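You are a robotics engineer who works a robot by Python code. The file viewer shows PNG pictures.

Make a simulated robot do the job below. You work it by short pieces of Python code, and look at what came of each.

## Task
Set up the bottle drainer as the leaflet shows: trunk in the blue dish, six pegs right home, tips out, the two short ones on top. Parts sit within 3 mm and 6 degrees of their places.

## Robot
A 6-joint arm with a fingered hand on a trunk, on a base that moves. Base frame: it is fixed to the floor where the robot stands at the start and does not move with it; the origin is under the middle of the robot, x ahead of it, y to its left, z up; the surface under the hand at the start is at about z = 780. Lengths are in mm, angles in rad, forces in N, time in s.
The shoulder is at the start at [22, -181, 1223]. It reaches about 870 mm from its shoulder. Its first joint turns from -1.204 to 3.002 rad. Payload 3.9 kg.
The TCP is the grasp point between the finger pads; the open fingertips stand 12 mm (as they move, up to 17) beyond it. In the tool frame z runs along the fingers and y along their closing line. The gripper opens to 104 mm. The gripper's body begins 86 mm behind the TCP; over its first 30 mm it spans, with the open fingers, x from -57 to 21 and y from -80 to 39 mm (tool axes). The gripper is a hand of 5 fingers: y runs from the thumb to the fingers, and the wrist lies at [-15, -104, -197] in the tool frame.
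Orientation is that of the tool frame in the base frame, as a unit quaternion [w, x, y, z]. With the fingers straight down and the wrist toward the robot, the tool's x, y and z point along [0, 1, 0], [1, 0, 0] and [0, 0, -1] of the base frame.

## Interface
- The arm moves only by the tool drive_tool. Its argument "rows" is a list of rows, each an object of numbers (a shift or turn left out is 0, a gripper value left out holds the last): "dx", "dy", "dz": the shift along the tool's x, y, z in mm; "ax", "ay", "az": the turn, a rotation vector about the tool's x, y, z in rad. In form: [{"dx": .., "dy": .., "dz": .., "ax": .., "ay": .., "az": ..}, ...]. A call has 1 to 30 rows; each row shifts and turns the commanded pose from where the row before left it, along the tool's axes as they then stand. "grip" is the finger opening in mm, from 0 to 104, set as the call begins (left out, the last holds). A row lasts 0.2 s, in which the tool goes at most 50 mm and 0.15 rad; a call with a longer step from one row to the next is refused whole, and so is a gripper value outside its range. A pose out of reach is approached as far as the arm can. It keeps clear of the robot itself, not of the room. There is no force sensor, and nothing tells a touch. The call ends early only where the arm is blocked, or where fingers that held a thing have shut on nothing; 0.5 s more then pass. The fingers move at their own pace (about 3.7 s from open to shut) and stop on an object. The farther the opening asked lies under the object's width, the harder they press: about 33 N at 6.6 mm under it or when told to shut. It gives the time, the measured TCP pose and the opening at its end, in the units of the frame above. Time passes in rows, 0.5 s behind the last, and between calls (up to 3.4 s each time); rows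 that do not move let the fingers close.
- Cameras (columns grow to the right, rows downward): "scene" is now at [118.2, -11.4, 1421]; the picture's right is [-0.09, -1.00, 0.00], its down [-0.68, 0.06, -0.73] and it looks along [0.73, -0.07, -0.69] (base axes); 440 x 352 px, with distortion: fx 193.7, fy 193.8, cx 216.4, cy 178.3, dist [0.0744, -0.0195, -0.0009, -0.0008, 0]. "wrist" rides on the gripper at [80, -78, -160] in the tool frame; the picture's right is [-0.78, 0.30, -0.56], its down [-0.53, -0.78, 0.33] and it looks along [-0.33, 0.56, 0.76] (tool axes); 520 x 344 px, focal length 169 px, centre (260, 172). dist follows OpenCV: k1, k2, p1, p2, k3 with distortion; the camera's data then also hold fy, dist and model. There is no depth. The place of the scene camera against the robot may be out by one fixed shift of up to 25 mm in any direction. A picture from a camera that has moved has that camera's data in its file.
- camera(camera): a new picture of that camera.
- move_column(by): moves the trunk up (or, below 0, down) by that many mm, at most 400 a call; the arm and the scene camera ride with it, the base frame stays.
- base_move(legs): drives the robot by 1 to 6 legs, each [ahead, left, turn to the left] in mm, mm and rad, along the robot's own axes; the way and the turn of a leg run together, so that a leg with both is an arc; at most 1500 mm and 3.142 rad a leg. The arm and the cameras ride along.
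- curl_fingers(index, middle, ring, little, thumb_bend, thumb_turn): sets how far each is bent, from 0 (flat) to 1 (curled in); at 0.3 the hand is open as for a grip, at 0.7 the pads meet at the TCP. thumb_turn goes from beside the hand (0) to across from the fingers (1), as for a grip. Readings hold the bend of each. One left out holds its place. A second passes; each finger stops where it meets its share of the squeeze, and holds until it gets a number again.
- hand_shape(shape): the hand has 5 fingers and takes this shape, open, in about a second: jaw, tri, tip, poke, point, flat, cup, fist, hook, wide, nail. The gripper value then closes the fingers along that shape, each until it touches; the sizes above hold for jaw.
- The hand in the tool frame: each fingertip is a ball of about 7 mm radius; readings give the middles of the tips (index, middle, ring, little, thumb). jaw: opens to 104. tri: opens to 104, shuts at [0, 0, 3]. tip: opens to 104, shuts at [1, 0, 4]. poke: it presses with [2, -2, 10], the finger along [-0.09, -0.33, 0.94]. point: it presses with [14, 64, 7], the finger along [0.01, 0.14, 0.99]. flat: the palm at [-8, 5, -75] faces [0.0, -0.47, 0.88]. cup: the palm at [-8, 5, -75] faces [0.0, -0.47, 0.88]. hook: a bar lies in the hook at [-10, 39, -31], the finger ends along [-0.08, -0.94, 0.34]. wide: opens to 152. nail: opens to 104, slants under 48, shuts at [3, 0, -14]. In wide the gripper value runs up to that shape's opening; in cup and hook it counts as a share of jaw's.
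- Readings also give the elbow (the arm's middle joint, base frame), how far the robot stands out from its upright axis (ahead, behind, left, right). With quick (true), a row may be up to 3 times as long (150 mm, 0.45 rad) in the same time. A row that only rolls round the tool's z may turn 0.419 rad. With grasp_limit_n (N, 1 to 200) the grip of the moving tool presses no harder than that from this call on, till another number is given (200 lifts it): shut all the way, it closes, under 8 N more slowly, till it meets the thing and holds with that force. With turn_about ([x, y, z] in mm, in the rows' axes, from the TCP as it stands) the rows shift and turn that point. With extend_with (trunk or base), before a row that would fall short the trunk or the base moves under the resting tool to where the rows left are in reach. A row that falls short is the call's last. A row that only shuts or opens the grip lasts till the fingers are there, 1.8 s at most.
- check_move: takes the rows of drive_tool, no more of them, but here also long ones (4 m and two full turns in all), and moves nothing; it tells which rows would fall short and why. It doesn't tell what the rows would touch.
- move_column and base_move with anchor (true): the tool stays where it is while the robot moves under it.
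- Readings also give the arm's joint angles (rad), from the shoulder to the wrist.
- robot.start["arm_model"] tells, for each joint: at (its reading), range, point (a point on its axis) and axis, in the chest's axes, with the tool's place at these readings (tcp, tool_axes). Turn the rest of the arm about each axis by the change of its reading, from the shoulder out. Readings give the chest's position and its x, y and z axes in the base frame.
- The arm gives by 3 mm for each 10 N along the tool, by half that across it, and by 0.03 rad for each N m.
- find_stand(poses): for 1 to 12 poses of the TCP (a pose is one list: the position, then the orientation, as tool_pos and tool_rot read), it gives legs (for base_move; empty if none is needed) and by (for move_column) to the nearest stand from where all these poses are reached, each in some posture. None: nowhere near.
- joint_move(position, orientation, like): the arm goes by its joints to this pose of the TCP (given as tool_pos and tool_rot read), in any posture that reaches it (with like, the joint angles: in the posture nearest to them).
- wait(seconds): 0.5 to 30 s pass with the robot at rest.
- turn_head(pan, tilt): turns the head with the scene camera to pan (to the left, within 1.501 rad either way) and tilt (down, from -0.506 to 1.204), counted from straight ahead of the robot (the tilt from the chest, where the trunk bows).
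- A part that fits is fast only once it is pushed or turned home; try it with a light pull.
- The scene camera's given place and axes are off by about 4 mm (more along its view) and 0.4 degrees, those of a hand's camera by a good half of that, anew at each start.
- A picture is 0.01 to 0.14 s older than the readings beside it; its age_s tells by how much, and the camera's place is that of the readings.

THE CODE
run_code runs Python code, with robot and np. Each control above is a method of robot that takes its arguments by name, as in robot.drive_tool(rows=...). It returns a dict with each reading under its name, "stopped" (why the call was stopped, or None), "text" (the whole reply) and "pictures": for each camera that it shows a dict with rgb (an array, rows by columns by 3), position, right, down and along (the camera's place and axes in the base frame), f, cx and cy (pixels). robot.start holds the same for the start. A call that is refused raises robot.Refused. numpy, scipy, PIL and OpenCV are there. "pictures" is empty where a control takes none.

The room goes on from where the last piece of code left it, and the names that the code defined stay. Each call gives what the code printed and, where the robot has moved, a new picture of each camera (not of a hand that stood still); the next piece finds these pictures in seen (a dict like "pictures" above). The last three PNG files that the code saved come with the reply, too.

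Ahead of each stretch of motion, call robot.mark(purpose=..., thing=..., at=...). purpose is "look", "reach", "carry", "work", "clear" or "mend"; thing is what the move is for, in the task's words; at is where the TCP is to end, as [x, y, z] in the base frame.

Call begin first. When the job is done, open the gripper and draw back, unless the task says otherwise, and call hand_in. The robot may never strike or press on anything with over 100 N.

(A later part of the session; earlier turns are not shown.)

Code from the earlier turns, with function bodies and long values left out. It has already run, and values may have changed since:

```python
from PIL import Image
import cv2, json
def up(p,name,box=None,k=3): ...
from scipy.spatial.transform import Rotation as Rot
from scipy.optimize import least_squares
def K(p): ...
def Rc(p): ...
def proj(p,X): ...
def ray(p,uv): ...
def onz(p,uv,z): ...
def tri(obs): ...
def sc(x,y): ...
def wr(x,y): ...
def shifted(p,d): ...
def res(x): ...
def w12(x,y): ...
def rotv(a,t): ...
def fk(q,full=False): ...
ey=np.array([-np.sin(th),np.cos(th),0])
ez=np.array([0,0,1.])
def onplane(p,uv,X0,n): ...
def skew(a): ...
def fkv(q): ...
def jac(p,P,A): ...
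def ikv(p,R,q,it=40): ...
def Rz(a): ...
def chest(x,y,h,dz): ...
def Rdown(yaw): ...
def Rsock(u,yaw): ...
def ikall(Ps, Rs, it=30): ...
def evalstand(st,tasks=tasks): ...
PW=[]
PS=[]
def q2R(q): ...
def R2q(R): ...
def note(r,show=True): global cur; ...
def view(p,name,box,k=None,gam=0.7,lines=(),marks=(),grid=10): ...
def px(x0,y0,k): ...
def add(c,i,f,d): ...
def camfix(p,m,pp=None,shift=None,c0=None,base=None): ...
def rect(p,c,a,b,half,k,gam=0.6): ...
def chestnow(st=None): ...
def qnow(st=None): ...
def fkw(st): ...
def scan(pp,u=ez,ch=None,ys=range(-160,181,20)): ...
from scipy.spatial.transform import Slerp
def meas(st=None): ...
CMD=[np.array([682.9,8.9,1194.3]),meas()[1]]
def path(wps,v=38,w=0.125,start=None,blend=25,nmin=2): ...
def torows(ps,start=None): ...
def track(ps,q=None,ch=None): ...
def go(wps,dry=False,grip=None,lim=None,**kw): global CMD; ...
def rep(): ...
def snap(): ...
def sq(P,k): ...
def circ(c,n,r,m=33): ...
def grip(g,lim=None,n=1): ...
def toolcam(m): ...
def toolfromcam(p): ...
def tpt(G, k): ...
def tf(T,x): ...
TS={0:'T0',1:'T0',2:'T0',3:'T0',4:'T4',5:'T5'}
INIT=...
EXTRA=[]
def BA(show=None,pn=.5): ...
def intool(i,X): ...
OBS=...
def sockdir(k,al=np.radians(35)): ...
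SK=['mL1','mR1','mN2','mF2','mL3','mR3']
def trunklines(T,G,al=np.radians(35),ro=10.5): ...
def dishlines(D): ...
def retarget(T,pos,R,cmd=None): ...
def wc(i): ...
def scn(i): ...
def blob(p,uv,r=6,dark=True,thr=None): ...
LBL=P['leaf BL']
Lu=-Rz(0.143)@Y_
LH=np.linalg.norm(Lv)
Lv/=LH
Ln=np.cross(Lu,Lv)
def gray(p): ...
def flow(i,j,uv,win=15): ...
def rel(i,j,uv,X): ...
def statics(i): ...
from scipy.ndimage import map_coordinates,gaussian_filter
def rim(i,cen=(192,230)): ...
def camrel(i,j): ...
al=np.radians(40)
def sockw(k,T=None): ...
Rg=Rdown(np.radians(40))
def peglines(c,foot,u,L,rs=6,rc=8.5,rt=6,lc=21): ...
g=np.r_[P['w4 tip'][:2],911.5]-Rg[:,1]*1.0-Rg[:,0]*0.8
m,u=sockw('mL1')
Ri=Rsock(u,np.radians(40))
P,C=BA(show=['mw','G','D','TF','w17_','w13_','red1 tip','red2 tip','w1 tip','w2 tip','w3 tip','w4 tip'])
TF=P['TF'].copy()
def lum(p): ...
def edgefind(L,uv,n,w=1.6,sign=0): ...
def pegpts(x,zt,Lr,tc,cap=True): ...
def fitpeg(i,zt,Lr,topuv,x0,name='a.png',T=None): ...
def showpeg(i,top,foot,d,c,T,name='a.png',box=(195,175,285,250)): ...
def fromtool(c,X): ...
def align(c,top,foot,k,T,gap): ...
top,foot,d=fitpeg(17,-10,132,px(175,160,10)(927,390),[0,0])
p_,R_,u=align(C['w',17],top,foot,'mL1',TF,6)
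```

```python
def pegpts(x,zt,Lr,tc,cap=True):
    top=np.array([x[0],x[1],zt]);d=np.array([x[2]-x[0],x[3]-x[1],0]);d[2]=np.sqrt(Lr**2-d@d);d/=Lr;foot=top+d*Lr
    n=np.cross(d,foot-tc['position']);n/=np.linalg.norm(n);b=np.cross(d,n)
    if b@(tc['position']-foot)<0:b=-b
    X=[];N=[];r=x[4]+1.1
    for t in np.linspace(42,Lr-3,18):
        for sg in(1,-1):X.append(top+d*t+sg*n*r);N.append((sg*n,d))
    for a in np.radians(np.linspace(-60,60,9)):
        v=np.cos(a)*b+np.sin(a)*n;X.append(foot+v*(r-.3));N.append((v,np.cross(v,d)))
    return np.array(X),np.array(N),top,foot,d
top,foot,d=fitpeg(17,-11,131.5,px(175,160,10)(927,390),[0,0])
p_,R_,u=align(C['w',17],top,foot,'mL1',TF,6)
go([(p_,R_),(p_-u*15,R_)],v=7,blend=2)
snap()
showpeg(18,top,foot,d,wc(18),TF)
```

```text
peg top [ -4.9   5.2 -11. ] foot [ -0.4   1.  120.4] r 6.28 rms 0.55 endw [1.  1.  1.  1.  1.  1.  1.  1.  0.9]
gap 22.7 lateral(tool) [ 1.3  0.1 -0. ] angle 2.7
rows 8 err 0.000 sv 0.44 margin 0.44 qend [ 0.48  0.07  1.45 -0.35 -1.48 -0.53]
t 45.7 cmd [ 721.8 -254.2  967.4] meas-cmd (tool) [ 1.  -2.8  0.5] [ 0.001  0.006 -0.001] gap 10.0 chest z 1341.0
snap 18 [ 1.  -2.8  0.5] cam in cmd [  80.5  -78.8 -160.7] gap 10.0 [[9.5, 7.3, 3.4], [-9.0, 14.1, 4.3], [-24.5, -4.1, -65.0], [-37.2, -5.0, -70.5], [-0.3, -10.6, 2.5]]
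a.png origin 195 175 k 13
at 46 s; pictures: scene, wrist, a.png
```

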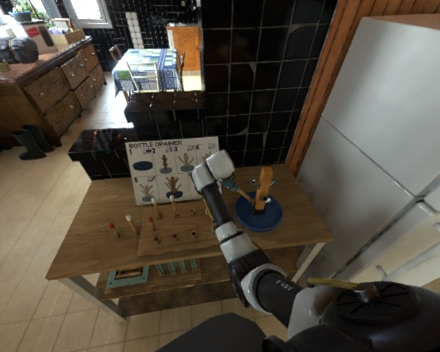

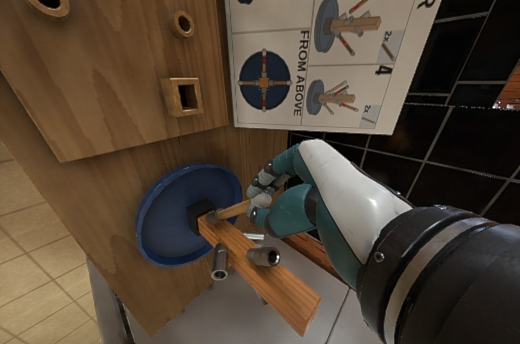

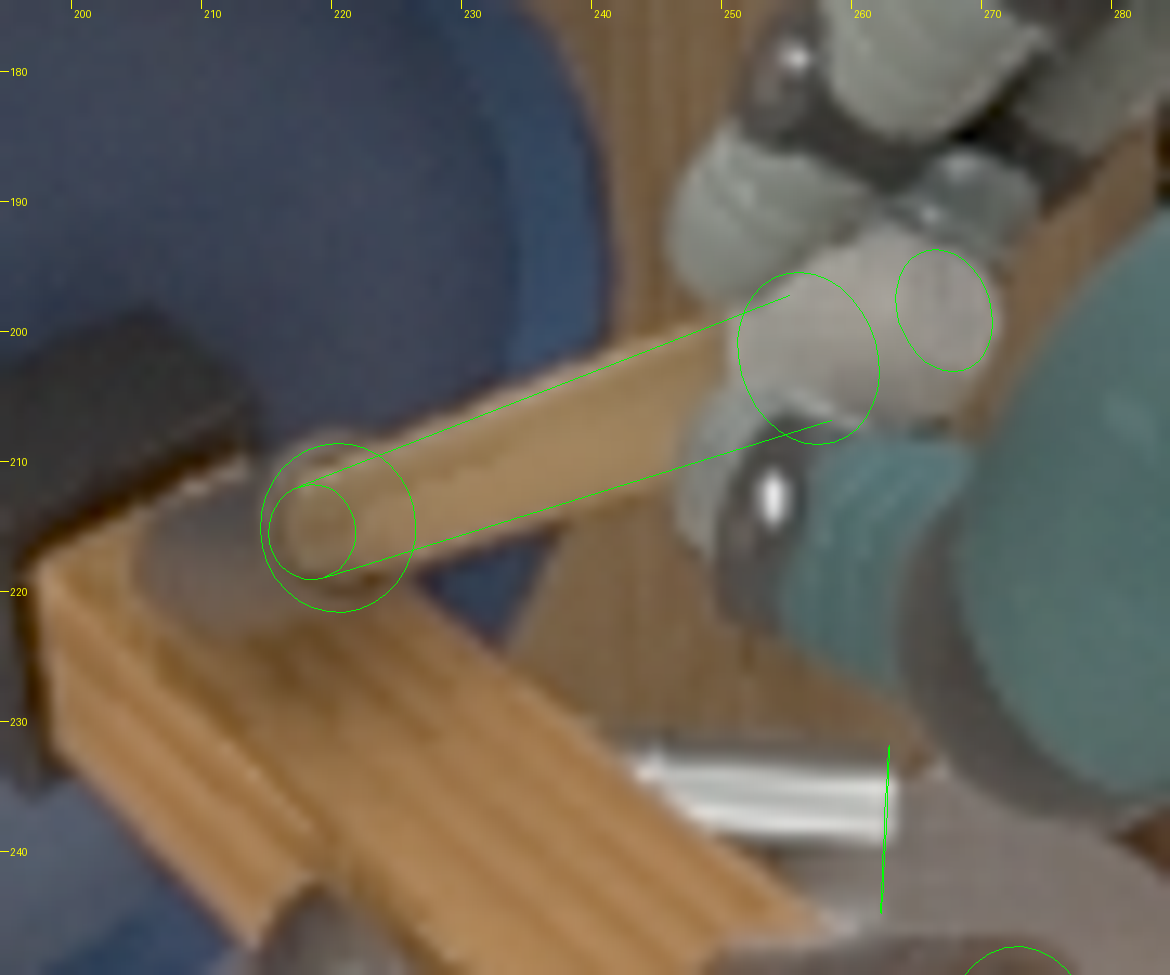

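```python
def depth(k,top,foot,i=-1,T=None):
    i=i%len(PW);m,u=sockw(k,T);cp,cR=PW[i]['st']['cmd'];p,R=meas(PW[i]['st'])
    print('depth cmd %.1f meas %.1f cam %.1f'%(-(cp+cR@foot-m)@u,-(p+R@foot-m)@u,-(fromtool(wc(i),foot)-m)@u))
robot.mark(purpose='work',thing='long peg',at=(CMD[0]-u*19).tolist())
go([(CMD[0]-u*19,CMD[1])],v=6)
snap();depth('mL1',top,foot)
showpeg(19,top,foot,d,wc(19),TF,box=(195,185,295,290))
```

```text
rows 6 err 0.000 sv 0.43 margin 0.47 qend [ 0.45  0.1   1.44 -0.33 -1.45 -0.52]
t 47.1 cmd [ 722.4 -266.4  952.9] meas-cmd (tool) [ 0.3 -1.4 -0. ] [ 0.001  0.006 -0.001] gap 10.3 chest z 1341.0
snap 19 [ 0.3 -1.4 -0. ] cam in cmd [  80.   -77.7 -162.1] gap 10.3 [[9.5, 7.3, 3.4], [-9.4, 13.1, 3.1], [-24.5, -4.1, -65.0], [-37.2, -5.0, -70.5], [-0.3, -10.6, 2.5]]
depth cmd 27.8 meas 27.9 cam 26.0
a.png origin 195 185 k 13
at 47 s; pictures: scene, wrist, a.png
```

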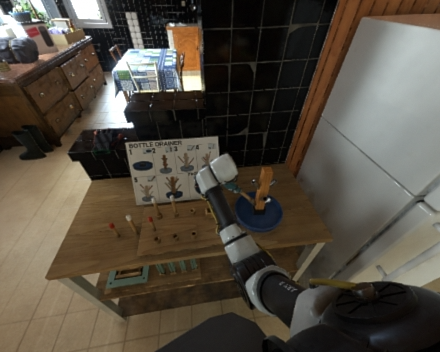

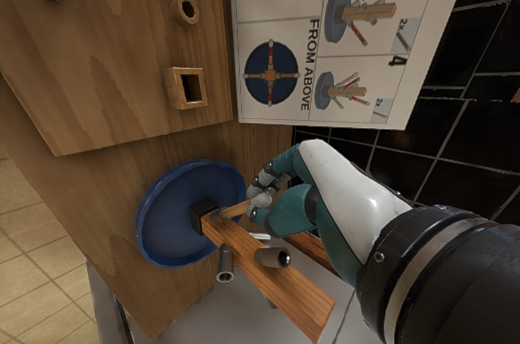

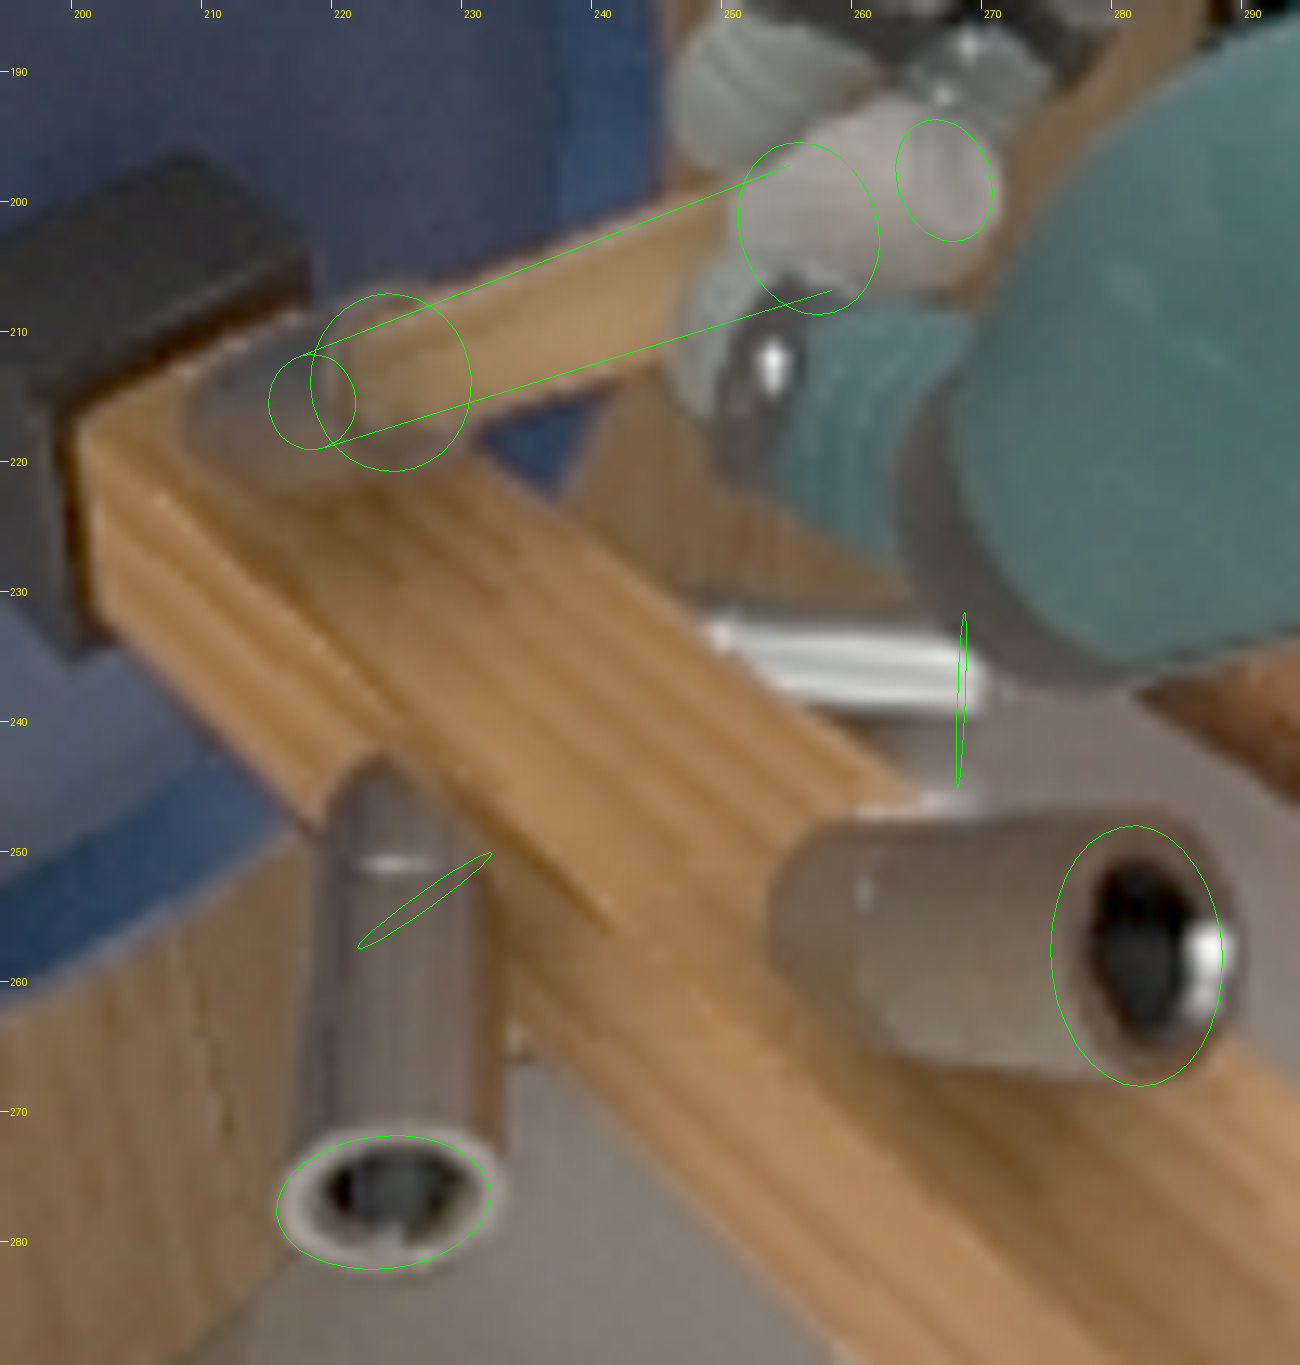

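```python
go([(CMD[0]-u*6,CMD[1])],v=4)
snap();depth('mL1',top,foot)
showpeg(20,top,foot,d,wc(20),TF,box=(195,185,295,290))
print(rel(19,20,*statics(19)),flow(19,20,[(252,200),(268,197),(235,208)],9).round(2).ravel())
mN,uN=sockw('mN2');print([proj(wc(19),mN-uN*t)[0].round(1) for t in(25,30,35)])
```

```text
rows 3 err 0.000 sv 0.43 margin 0.50 qend [ 0.44  0.1   1.44 -0.32 -1.44 -0.52]
t 48.1 cmd [ 722.6 -270.2  948.3] meas-cmd (tool) [ 0.5 -1.  -4. ] [-0.001  0.005  0.   ] gap 10.9 chest z 1341.9
snap 20 [ 0.5 -1.  -4. ] cam in cmd [  79.9  -78.  -163. ] gap 10.9 [[9.0, 7.3, 2.8], [-9.4, 13.1, 3.1], [-24.5, -4.1, -65.0], [-37.2, -5.0, -70.5], [-0.3, -9.7, 2.0]]
depth cmd 33.8 meas 29.9 cam 30.4
a.png origin 195 185 k 13
(array([-0.03, -1.89, -3.27]), array([ 0.   , -0.005, -0.003]), np.float64(0.14), 122) [ 0.15 -0.03  1.43 -0.97 -5.61  1.98]
[array([225.1, 259.9]), array([225.3, 256.8]), array([225.4, 253.9])]
at 48 s; pictures: scene, wrist, a.png
```

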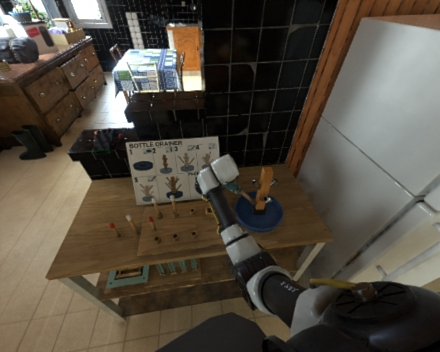

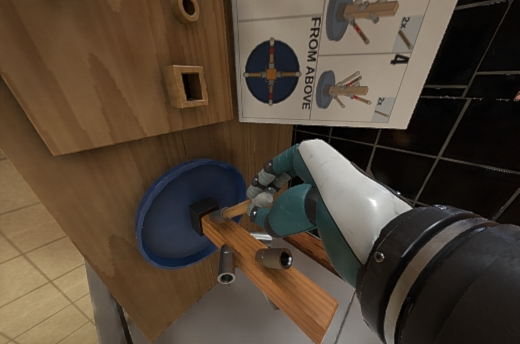

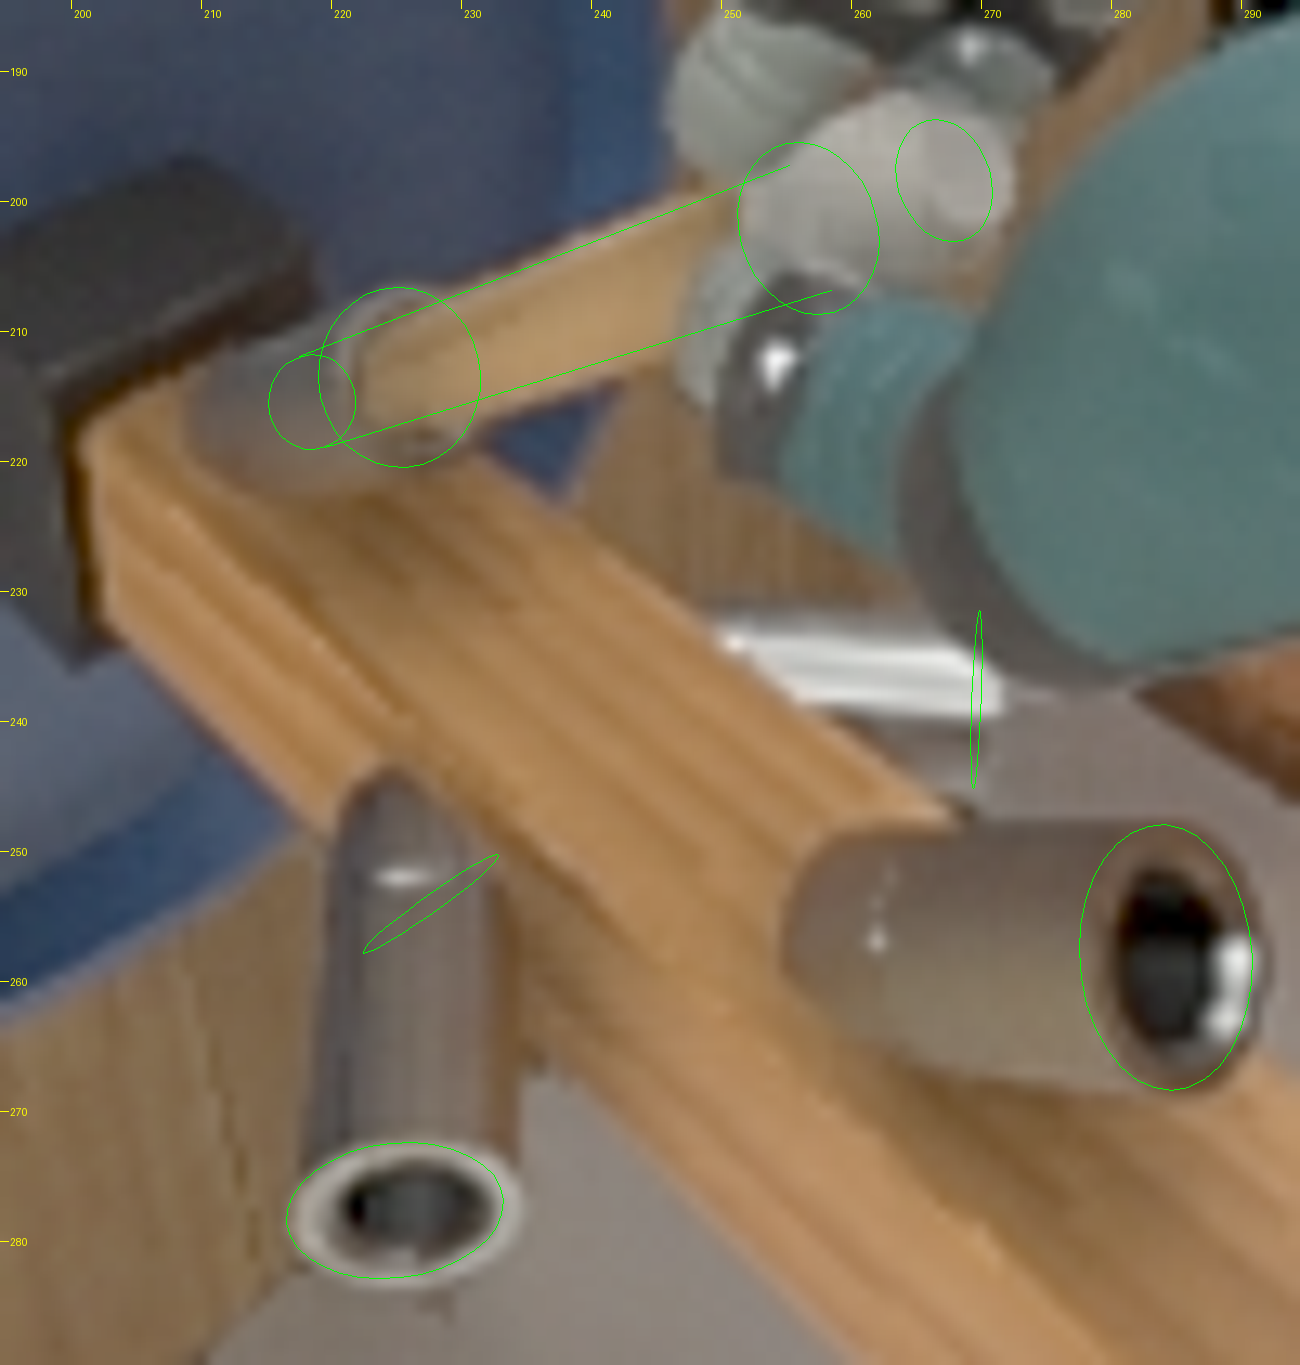

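```python
ims=[]
for i,uv in((17,(256,92)),(18,(264,81)),(19,(270,76)),(20,(270,75)),(4,(229,162))):
    c=wc(i);X=onplane(c,uv,LBL,Ln);ims.append(rect(c,X,Lu,-Lv,55,8,.7))
ref=cv2.cvtColor(ims[2],cv2.COLOR_RGB2GRAY).astype('float32');acc=[]
for im in ims[:4]:
    Wm=np.eye(2,3,dtype='float32');_,Wm=cv2.findTransformECC(ref,cv2.cvtColor(im,cv2.COLOR_RGB2GRAY).astype('float32'),Wm,cv2.MOTION_AFFINE,(3,100,1e-6),None,15)
    acc.append(cv2.warpAffine(im,Wm,im.shape[:2],flags=cv2.INTER_LINEAR|cv2.WARP_INVERSE_MAP))
Image.fromarray(np.mean(acc,0).astype('uint8')).save('a.png')
```

```text
at 48 s; pictures: a.png
```

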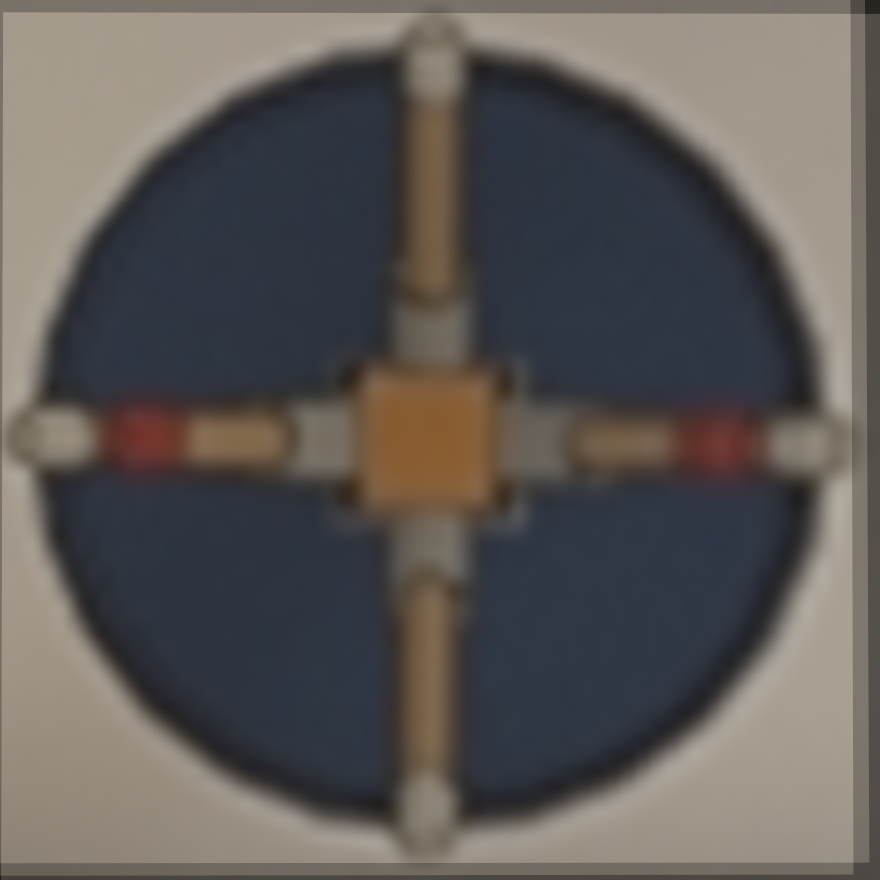

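```python
robot.mark(purpose='work',thing='long peg',at=(CMD[0]+u*7).tolist())
go([(CMD[0]+u*7,CMD[1])],v=4)
snap();depth('mL1',top,foot)
print(rel(20,21,*statics(20)),flow(20,21,[(252,200),(268,197),(224,276),(283,257)],9).round(2).ravel())
print(rel(19,21,*statics(19)),flow(19,21,[(252,200),(268,197),(224,276),(283,257)],13).round(2).ravel())
Image.fromarray(np.hstack([cv2.resize(gray(PW[i])[180:225,240:280],None,fx=12,fy=12,interpolation=cv2.INTER_CUBIC) for i in(19,20,21)])).save('a.png')
```

```text
rows 4 err 0.000 sv 0.43 margin 0.50 qend [ 0.45  0.1   1.44 -0.32 -1.45 -0.52]
t 49.4 cmd [ 722.4 -265.7  953.6] meas-cmd (tool) [ 0.1 -1.   0.3] [ 0.002  0.004 -0.003] gap 11.3 chest z 1342.4
snap 21 [ 0.1 -1.   0.3] cam in cmd [  80.   -78.6 -159. ] gap 11.3 [[9.0, 7.3, 2.8], [-9.0, 14.6, 2.9], [-25.3, -3.8, -65.8], [-37.2, -5.0, -70.5], [0.0, -10.8, 1.7]]
depth cmd 26.8 meas 27.2 cam 27.8
(array([-0.16,  1.94,  2.71]), array([0.001, 0.003, 0.002]), np.float64(0.08), 113) [-0.06  0.16 -0.98  0.92 -0.97 -0.77 -1.99 -0.47]
(array([-0.22, -0.07, -0.43]), array([ 0.   , -0.001, -0.001]), np.float64(0.06), 122) [-0.03  0.21  0.37 -0.03  0.31  0.47  0.01  0.61]
at 49 s; pictures: scene, wrist, a.png
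```

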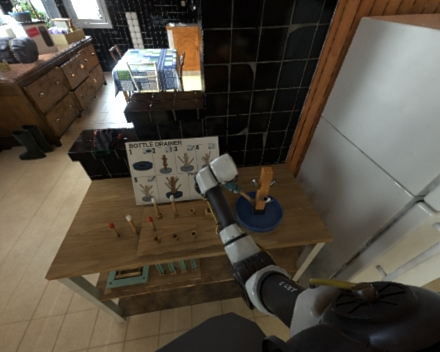

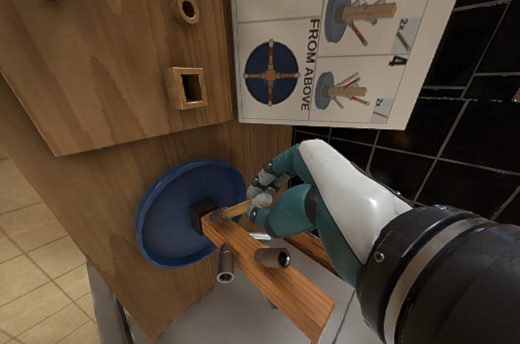

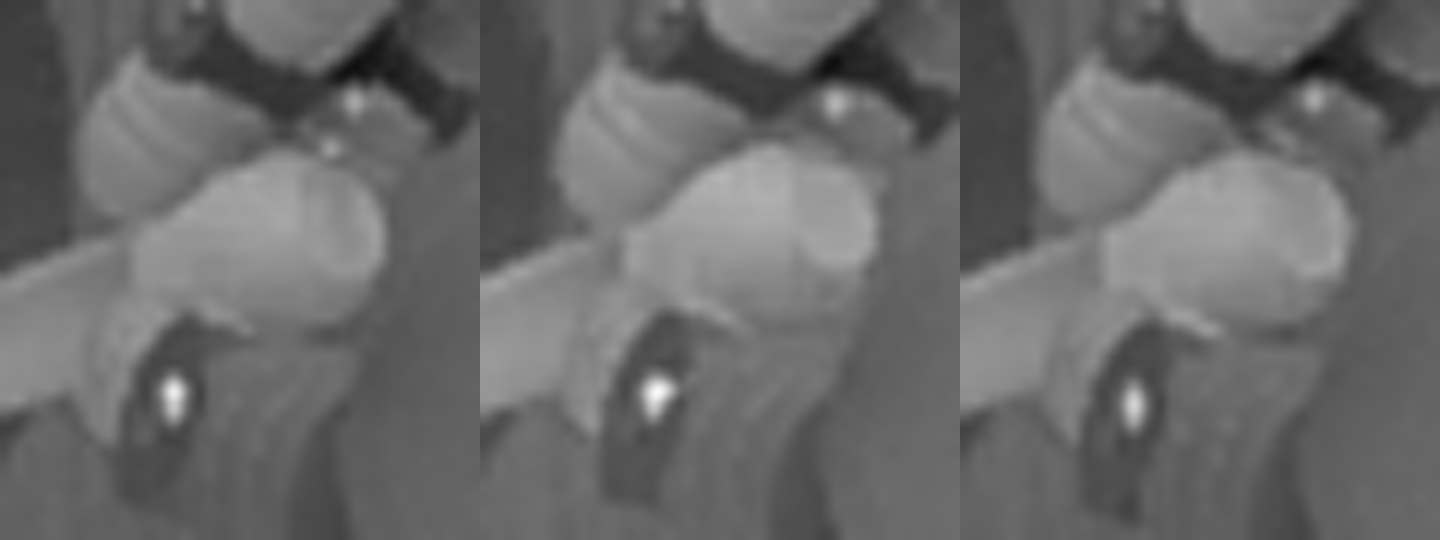

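```python
go([(CMD[0]+u*2.5,CMD[1])],v=4)
snap();depth('mL1',top,foot)
print(rel(21,22,*statics(21)),flow(21,22,[(252,200),(268,197),(224,276),(283,257)],13).round(2).ravel())
```

```text
rows 2 err 0.000 sv 0.43 margin 0.49 qend [ 0.45  0.09  1.44 -0.33 -1.45 -0.52]
t 50.1 cmd [ 722.3 -264.1  955.5] meas-cmd (tool) [ 0.7 -1.6 -0.4] [ 0.002  0.004 -0.003] gap 11.3 chest z 1342.4
snap 22 [ 0.7 -1.6 -0.4] cam in cmd [  80.6  -78.7 -161.1] gap 11.3 [[9.0, 7.3, 2.8], [-9.0, 14.6, 2.9], [-25.3, -3.8, -65.8], [-37.2, -5.0, -70.5], [0.0, -10.8, 1.7]]
depth cmd 24.3 meas 24.1 cam 23.4
(array([-0.56,  2.03,  3.25]), array([-0.   ,  0.002,  0.001]), np.float64(0.11), 117) [ 0.27 -0.06 -0.33  0.2  -0.7  -0.72 -1.58 -0.52]
at 50 s; pictures: scene, wrist
```

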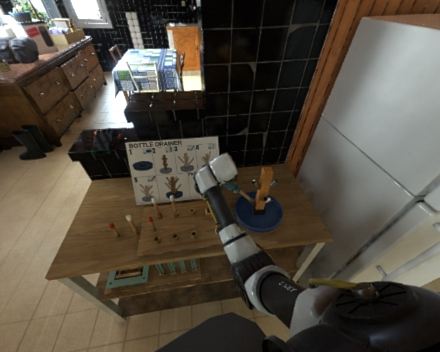

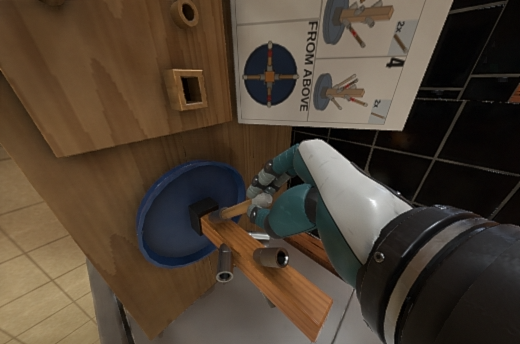

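```python
robot.mark(purpose='work',thing='long peg',at=(CMD[0]-u*10.5).tolist())
p0=CMD[0].copy()
go([(p0+u*20,CMD[1])],v=12)
go([(p0-u*10.7,CMD[1])],v=8)
snap();depth('mL1',top,foot)
print(rel(20,23,*statics(20)),flow(20,23,[(252,200),(268,197),(224,276),(283,257)],13).round(2).ravel())
go([(CMD[0]+u*2.5,CMD[1])],v=8,nmin=1)
robot.mark(purpose='clear',thing='long peg',at=(CMD[0]+u*40).tolist())
grip(30)
snap()
print(rel(20,24,*statics(20)),flow(20,24,[(224,276),(283,257)],13).round(2).ravel())
showpeg(23,top,foot,d,wc(23),TF,box=(195,175,295,290))
m,u=sockw('mL1');c=wc(24)
view(c,'b.png',(195,175,295,290),12,gam=.6,lines=peglines(c,m,u,105,7,8.5,5.5,20)+trunklines(TF,P['G'],al)[7::3])
```

```text
rows 4 err 0.000 sv 0.44 margin 0.46 qend [ 0.48  0.06  1.45 -0.36 -1.49 -0.53]
t 51.3 cmd [ 721.6 -251.3  970.9] meas-cmd (tool) [-0.1 -1.9  0.1] [ 0.002  0.004 -0.003] gap 11.3 chest z 1342.4
rows 7 err 0.000 sv 0.43 margin 0.47 qend [ 0.44  0.11  1.43 -0.32 -1.43 -0.51]
t 53.2 cmd [ 722.7 -271.   947.3] meas-cmd (tool) [ 0.8 -0.4 -3.6] [-0.004  0.004  0.001] gap 10.8 chest z 1342.2
snap 23 [ 0.8 -0.4 -3.6] cam in cmd [  79.8  -79.4 -165.2] gap 10.8 [[9.2, 7.0, 2.3], [-8.8, 12.4, 2.9], [-25.3, -3.8, -65.8], [-37.2, -5.0, -70.5], [0.0, -10.8, 1.7]]
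depth cmd 35.0 meas 31.4 cam 29.5
(array([-0.07, -0.88, -0.02]), array([-0.001, -0.001, -0.001]), np.float64(0.03), 113) [-0.17  0.41  0.08  0.55  0.07 -0.34  0.3  -0.57]
rows 2 err 0.000 sv 0.43 margin 0.51 qend [ 0.44  0.11  1.43 -0.32 -1.44 -0.52]
t 53.8 cmd [ 722.6 -269.4  949.3] meas-cmd (tool) [ 0.5 -0.6 -1.2] [-0.002  0.003  0.001] gap 11.2 chest z 1342.1
None [[8.9, 22.2, 4.7], [-9.2, 21.3, 3.6], [-24.4, -7.7, -58.5], [-36.7, -7.2, -63.5], [-0.3, -22.9, 3.2]]
t 55.2 cmd [ 722.6 -269.4  949.3] meas-cmd (tool) [-0.8 -1.7  0.2] [ 0.001  0.005 -0.002] gap 28.6 chest z 1342.0
snap 24 [-0.8 -1.7  0.2] cam in cmd [  80.   -80.  -161.1] gap 28.6 [[8.9, 22.2, 4.7], [-9.2, 21.3, 3.6], [-24.4, -7.7, -58.5], [-36.7, -7.2, -63.5], [-0.3, -22.9, 3.2]]
(array([ 0.33, -2.66, -1.33]), array([-0.001,  0.004,  0.003]), np.float64(0.15), 113) [ 0.64 -0.64  1.49 -0.69]
a.png origin 195 175 k 13
b.png origin 195 175 k 12
at 55 s; pictures: scene, wrist, a.png, b.png
```

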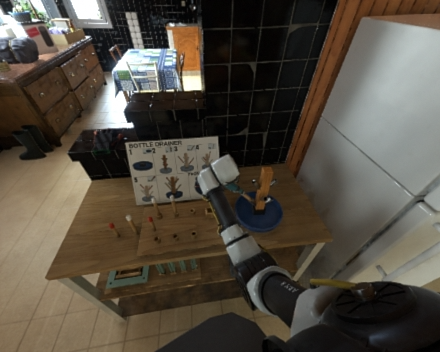

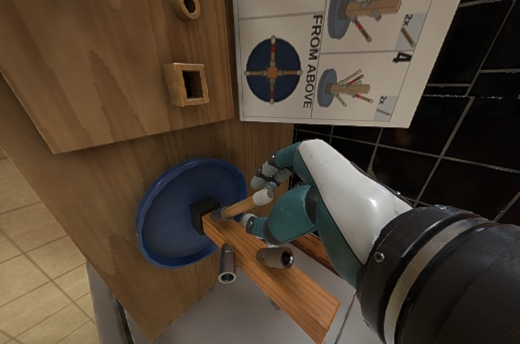

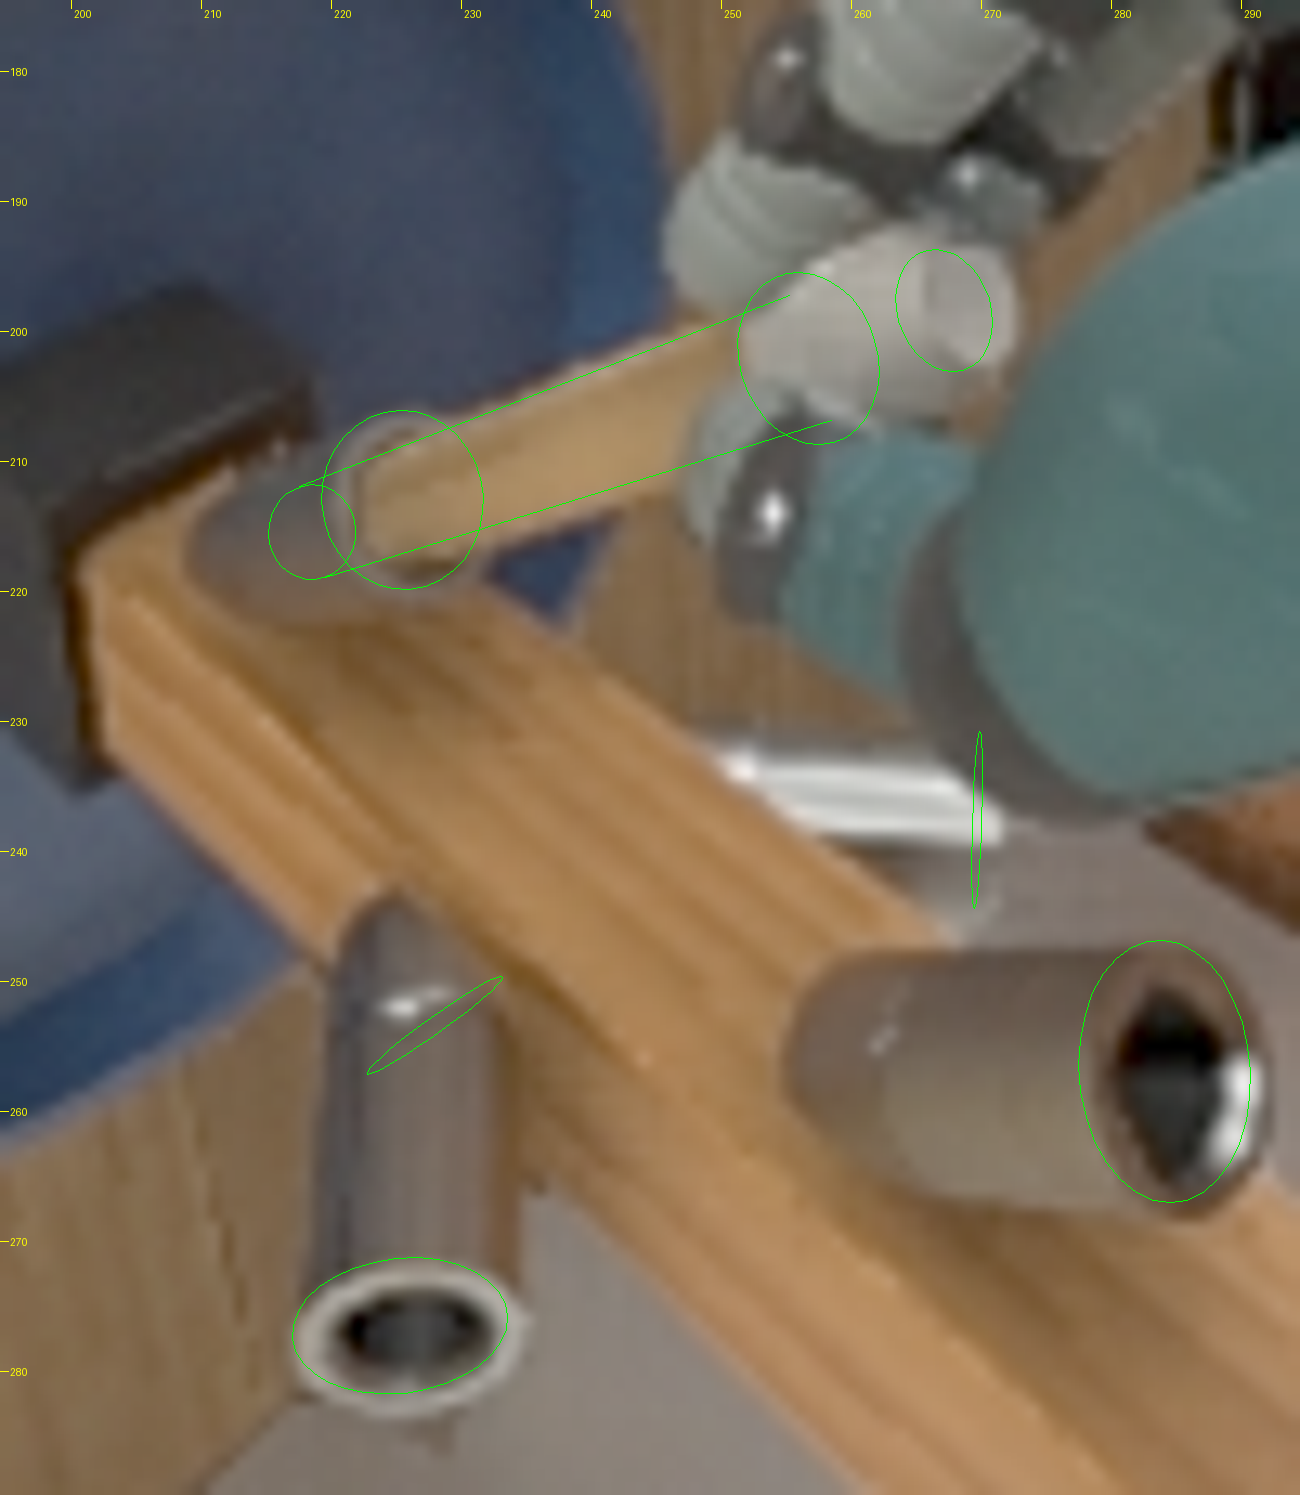

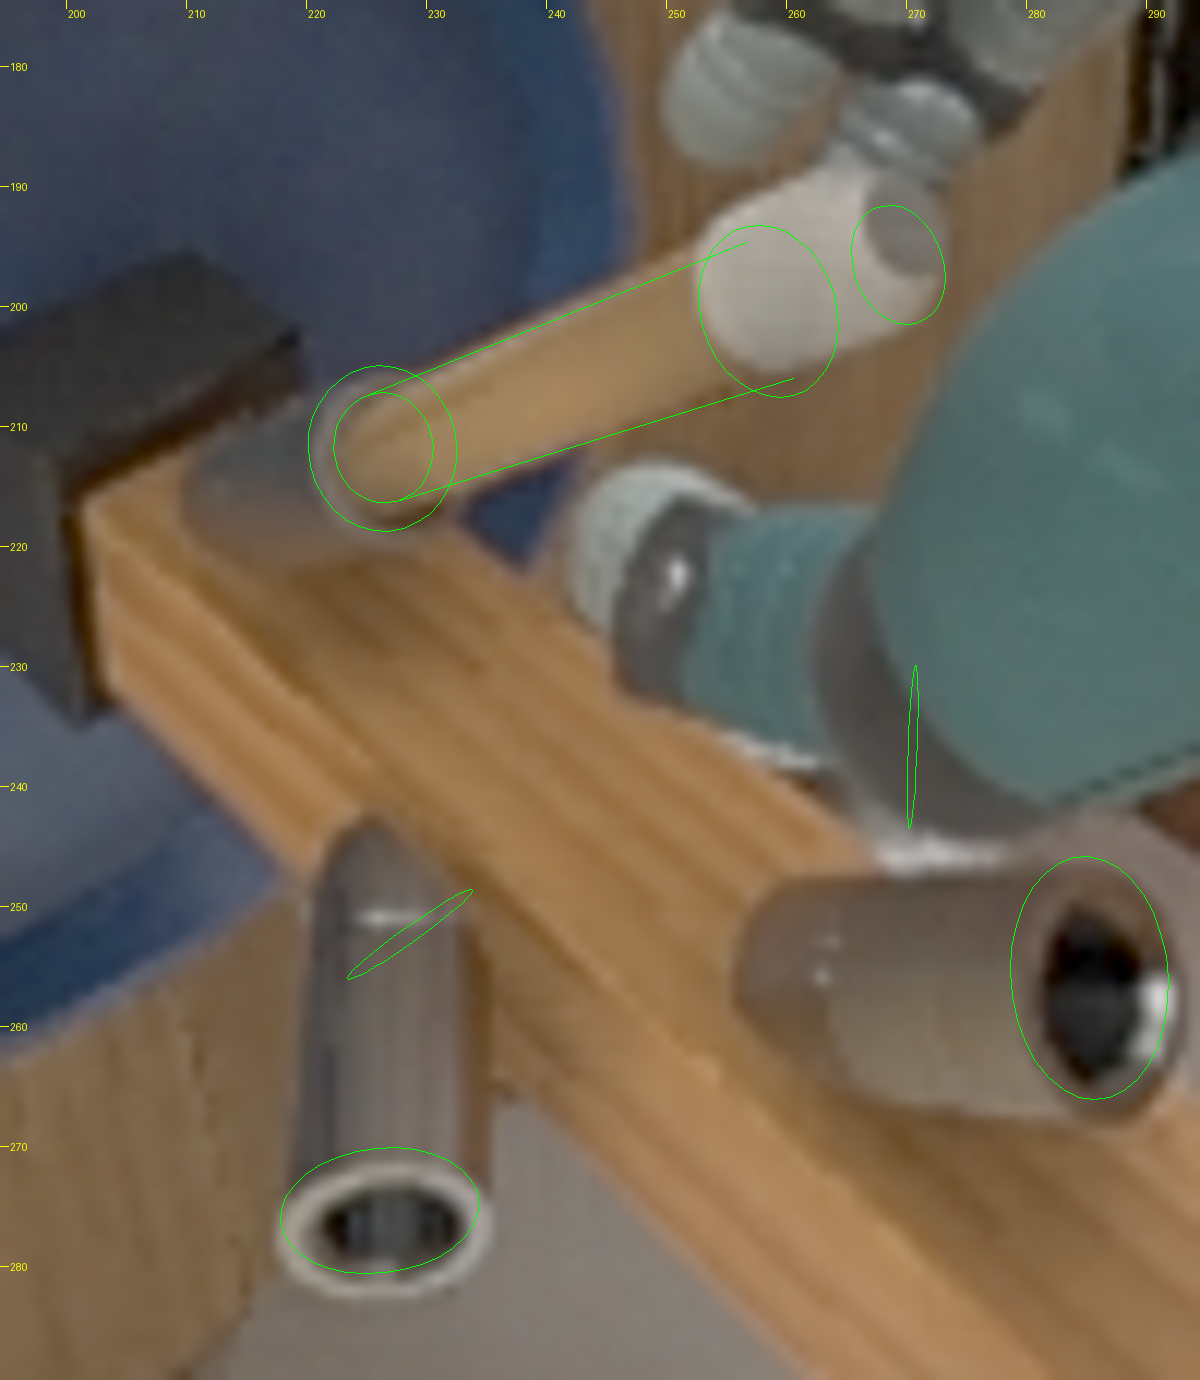

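```python
STAND={k:(P[k].copy(),L) for k,L in(('red1 tip',92),('red2 tip',92),('w1 tip',132),('w2 tip',132),('w3 tip',132))};DONE={'mL1':105}
def caps(a,b,r):
    a=np.array(a,float);b=np.array(b,float);n=int(np.linalg.norm(b-a)/max(r*.6,5))+2;return np.c_[np.linspace(a,b,n),np.full(n,r)]
def handsph(gap,peg):
    gy=gap/2+7;S_=[]
    for x in(9,-9):S_+=[caps((x,gy,3),(x,gy*.6+30,-30),9),caps((x,gy*.6+30,-30),(x,30,-75),12)]
    S_+=[caps((-25,-7,-55),(-26,20,-38),11),caps((-26,20,-38),(-27,30,-70),11),caps((-37,-8,-62),(-42,15,-48),11),caps((-42,15,-48),(-46,25,-78),11),caps((0,-gy,3),(0,-gy*.7-18,-40),11),caps((0,-gy*.7-18,-40),(0,-45,-95),20),caps((-15,0,-100),(-15,-71,-153),42),caps((-15,-71,-153),(-15,-104,-197),50),caps((80,-78,-160),(70,-90,-175),30)]
    if peg:S_.append(caps((0,0,0),(0,0,peg-5),7))
    return np.vstack(S_)
def obstacles(skip=()):
    O={'trunk':caps(tf(TF,[0,0,-20]),tf(TF,[0,0,215]),25)}
    for k in SK:
        m,u=sockw(k);O[k]=caps(m-u*35,m-u*6,12)
        if k in DONE:O['peg'+k]=caps(m,m+u*(DONE[k]-7),9)
    for k,(X,L) in STAND.items():O[k]=caps(X+[0,0,3],X-[0,0,L-10],9)
    return {k:v for k,v in O.items() if k not in skip}
def clearance(ps,gap=30,peg=0,skip=(),q=None,ch=None):
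    tr=track(ps,q,ch);c,CR=ch or chestnow();H=handsph(gap,peg);O=obstacles(skip);best={}
    _,_,JP,JA=fkv(tr[:,:6])
    for n,(p,R) in enumerate(ps):
        J=JP[n]@CR.T+c;A=JA[n]@CR.T;fe=J[3]+A[3]*206
        S_=np.vstack([np.c_[H[:,:3]@R.T+p,H[:,3]],caps(J[1],J[2],55),caps(J[2],J[3],60),caps(J[3],fe,45),caps(fe,J[4],55)])
        D={k:(np.linalg.norm(S_[:,None,:3]-v[None,:,:3],axis=2)-S_[:,None,3]-v[None,:,3]).min() for k,v in O.items()}
        D['table']=(S_[:,2]-S_[:,3]-np.where(np.linalg.norm(S_[:,:2]-TF[:2],axis=1)<125,815,792)).min()
        e=S_[:,:3]-LBL;cl=np.clip(e@Lu,0,400)[:,None]*Lu+np.clip(e@Lv,0,LH)[:,None]*Lv;D['leaflet']=(np.linalg.norm(e-cl,axis=1)-S_[:,3]).min()
        D['right']=((S_[:,:3]-[613,-680,0])@ey-S_[:,3]).min()
        for k,v in D.items():
            if k not in best or v<best[k][0]:best[k]=(round(float(v)),n)
    print(len(ps),'rows; err %.3f sv %.2f margin %.2f maxdq %.2f'%(tr[:,6].max(),tr[:,7].min(),tr[:,8].min(),np.abs(np.diff(tr[:,:6],axis=0)).max()),sorted(best.items(),key=lambda a:a[1])[:5]);return tr
Rg=Rdown(np.radians(30))
def grasp_at(X,R): return X+[0,0,0.3]+R[:,0]*1.0-R[:,1]*1.5
g=grasp_at(P['w3 tip'],Rg)
m,u=sockw('mL1')
W1=[(CMD[0]+u*45,CMD[1]),(g+[0,-25,75],Rg),(g+[0,0,32],Rg)]
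ps=path(W1,v=36,blend=15);tr=clearance(ps)
m,u=sockw('mR1');Ri=Rsock(u,np.radians(-20));print(m+u*142)
W2=[(g+[0,0,70],Rg),(np.array([630,-200,1020]),Rdown(0.1)),(np.array([610,-400,1020]),Slerp([0,1],Rot.from_matrix([Rdown(0),Ri]))(.5).as_matrix()),(m+u*175+[-50,0,0],Ri),(m+u*165,Ri),(m+u*140,Ri)]
ps2=path(W2,v=40,blend=30,start=(g,Rg));tr2=clearance(ps2,10,122,['w3 tip'],q=tr[-1,:6]);print(tr2[::2].round(2))
```

```text
12 rows; err 0.000 sv 0.39 margin 0.19 maxdq 0.09 [('pegmL1', (2, 0)), ('w3 tip', (15, 11)), ('mL3', (41, 0)), ('w2 tip', (48, 11)), ('trunk', (61, 0))]
[ 740.755 -507.633  991.363]
21 rows; err 0.841 sv 0.00 margin 0.00 maxdq 0.98 [('right', (-40, 19)), ('table', (3, 0)), ('mR1', (10, 20)), ('trunk', (28, 20)), ('mN2', (40, 15))]
[[ 0.62 -0.2   1.11 -0.18 -1.09  0.01  0.    0.37  0.2 ]
 [ 0.63 -0.22  1.27 -0.19 -1.26  0.    0.    0.42  0.19]
 [ 0.49 -0.18  1.58 -0.22 -1.43  0.06  0.    0.47  0.22]
 [ 0.37 -0.09  1.83 -0.22 -1.56  0.14  0.    0.41  0.31]
 [ 0.24  0.08  2.05 -0.11 -1.68  0.31  0.    0.33  0.33]
 [-0.    0.61  2.2   0.35 -1.55  0.81  0.    0.2   0.31]
 [-0.6   1.59  2.23  0.75 -0.7   1.55  0.35  0.06  0.28]
 [-0.49  1.52  2.03  1.2  -0.62  1.22  0.49  0.13  0.48]
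 [-0.62  1.72  1.41  2.46 -0.4   0.21  0.14  0.01  0.41]
 [-1.    1.99  0.98  2.86 -0.64 -0.32  0.61  0.06  0.  ]
 [-1.15  2.1   0.85  2.86 -0.72 -0.35  0.84  0.08  0.  ]]
at 55 s; pictures: none, as the robot has not moved
```

```python
robot.mark(purpose='reach',thing='long peg',at=g.tolist())
go(W1,v=36,blend=15,grip=36)
snap()
c=wc(25);view(c,'a.png',(200,160,300,250),10,gam=.6,lines=peglines(c,P['w3 tip']-ez*120,ez,131,7,8.5,5.5,21))
view(PS[2],'b.png',(250,0,440,310),4,gam=.6)
view(PS[0],'c.png',(250,0,440,310),4,gam=.6)
```

```text
rows 12 err 0.000 sv 0.39 margin 0.19 qend [ 0.63 -0.21  1.17 -0.18 -1.16  0.01]
t 58.0 cmd [716.4  10.7 943.3] meas-cmd (tool) [-0.5 -2.  -1.4] [0. 0. 0.] gap 34.3 chest z 1342.2
snap 25 [-0.5 -2.  -1.4] cam in cmd [  81.9  -79.1 -161.8] gap 34.3 [[9.5, 25.2, 3.7], [-9.1, 24.5, 3.6], [-25.0, -7.1, -55.6], [-37.5, -8.0, -62.1], [0.4, -26.4, 3.1]]
a.png origin 200 160 k 10
b.png origin 250 0 k 4
c.png origin 250 0 k 4
at 58 s; pictures: scene, wrist, a.png, b.png, c.png
```

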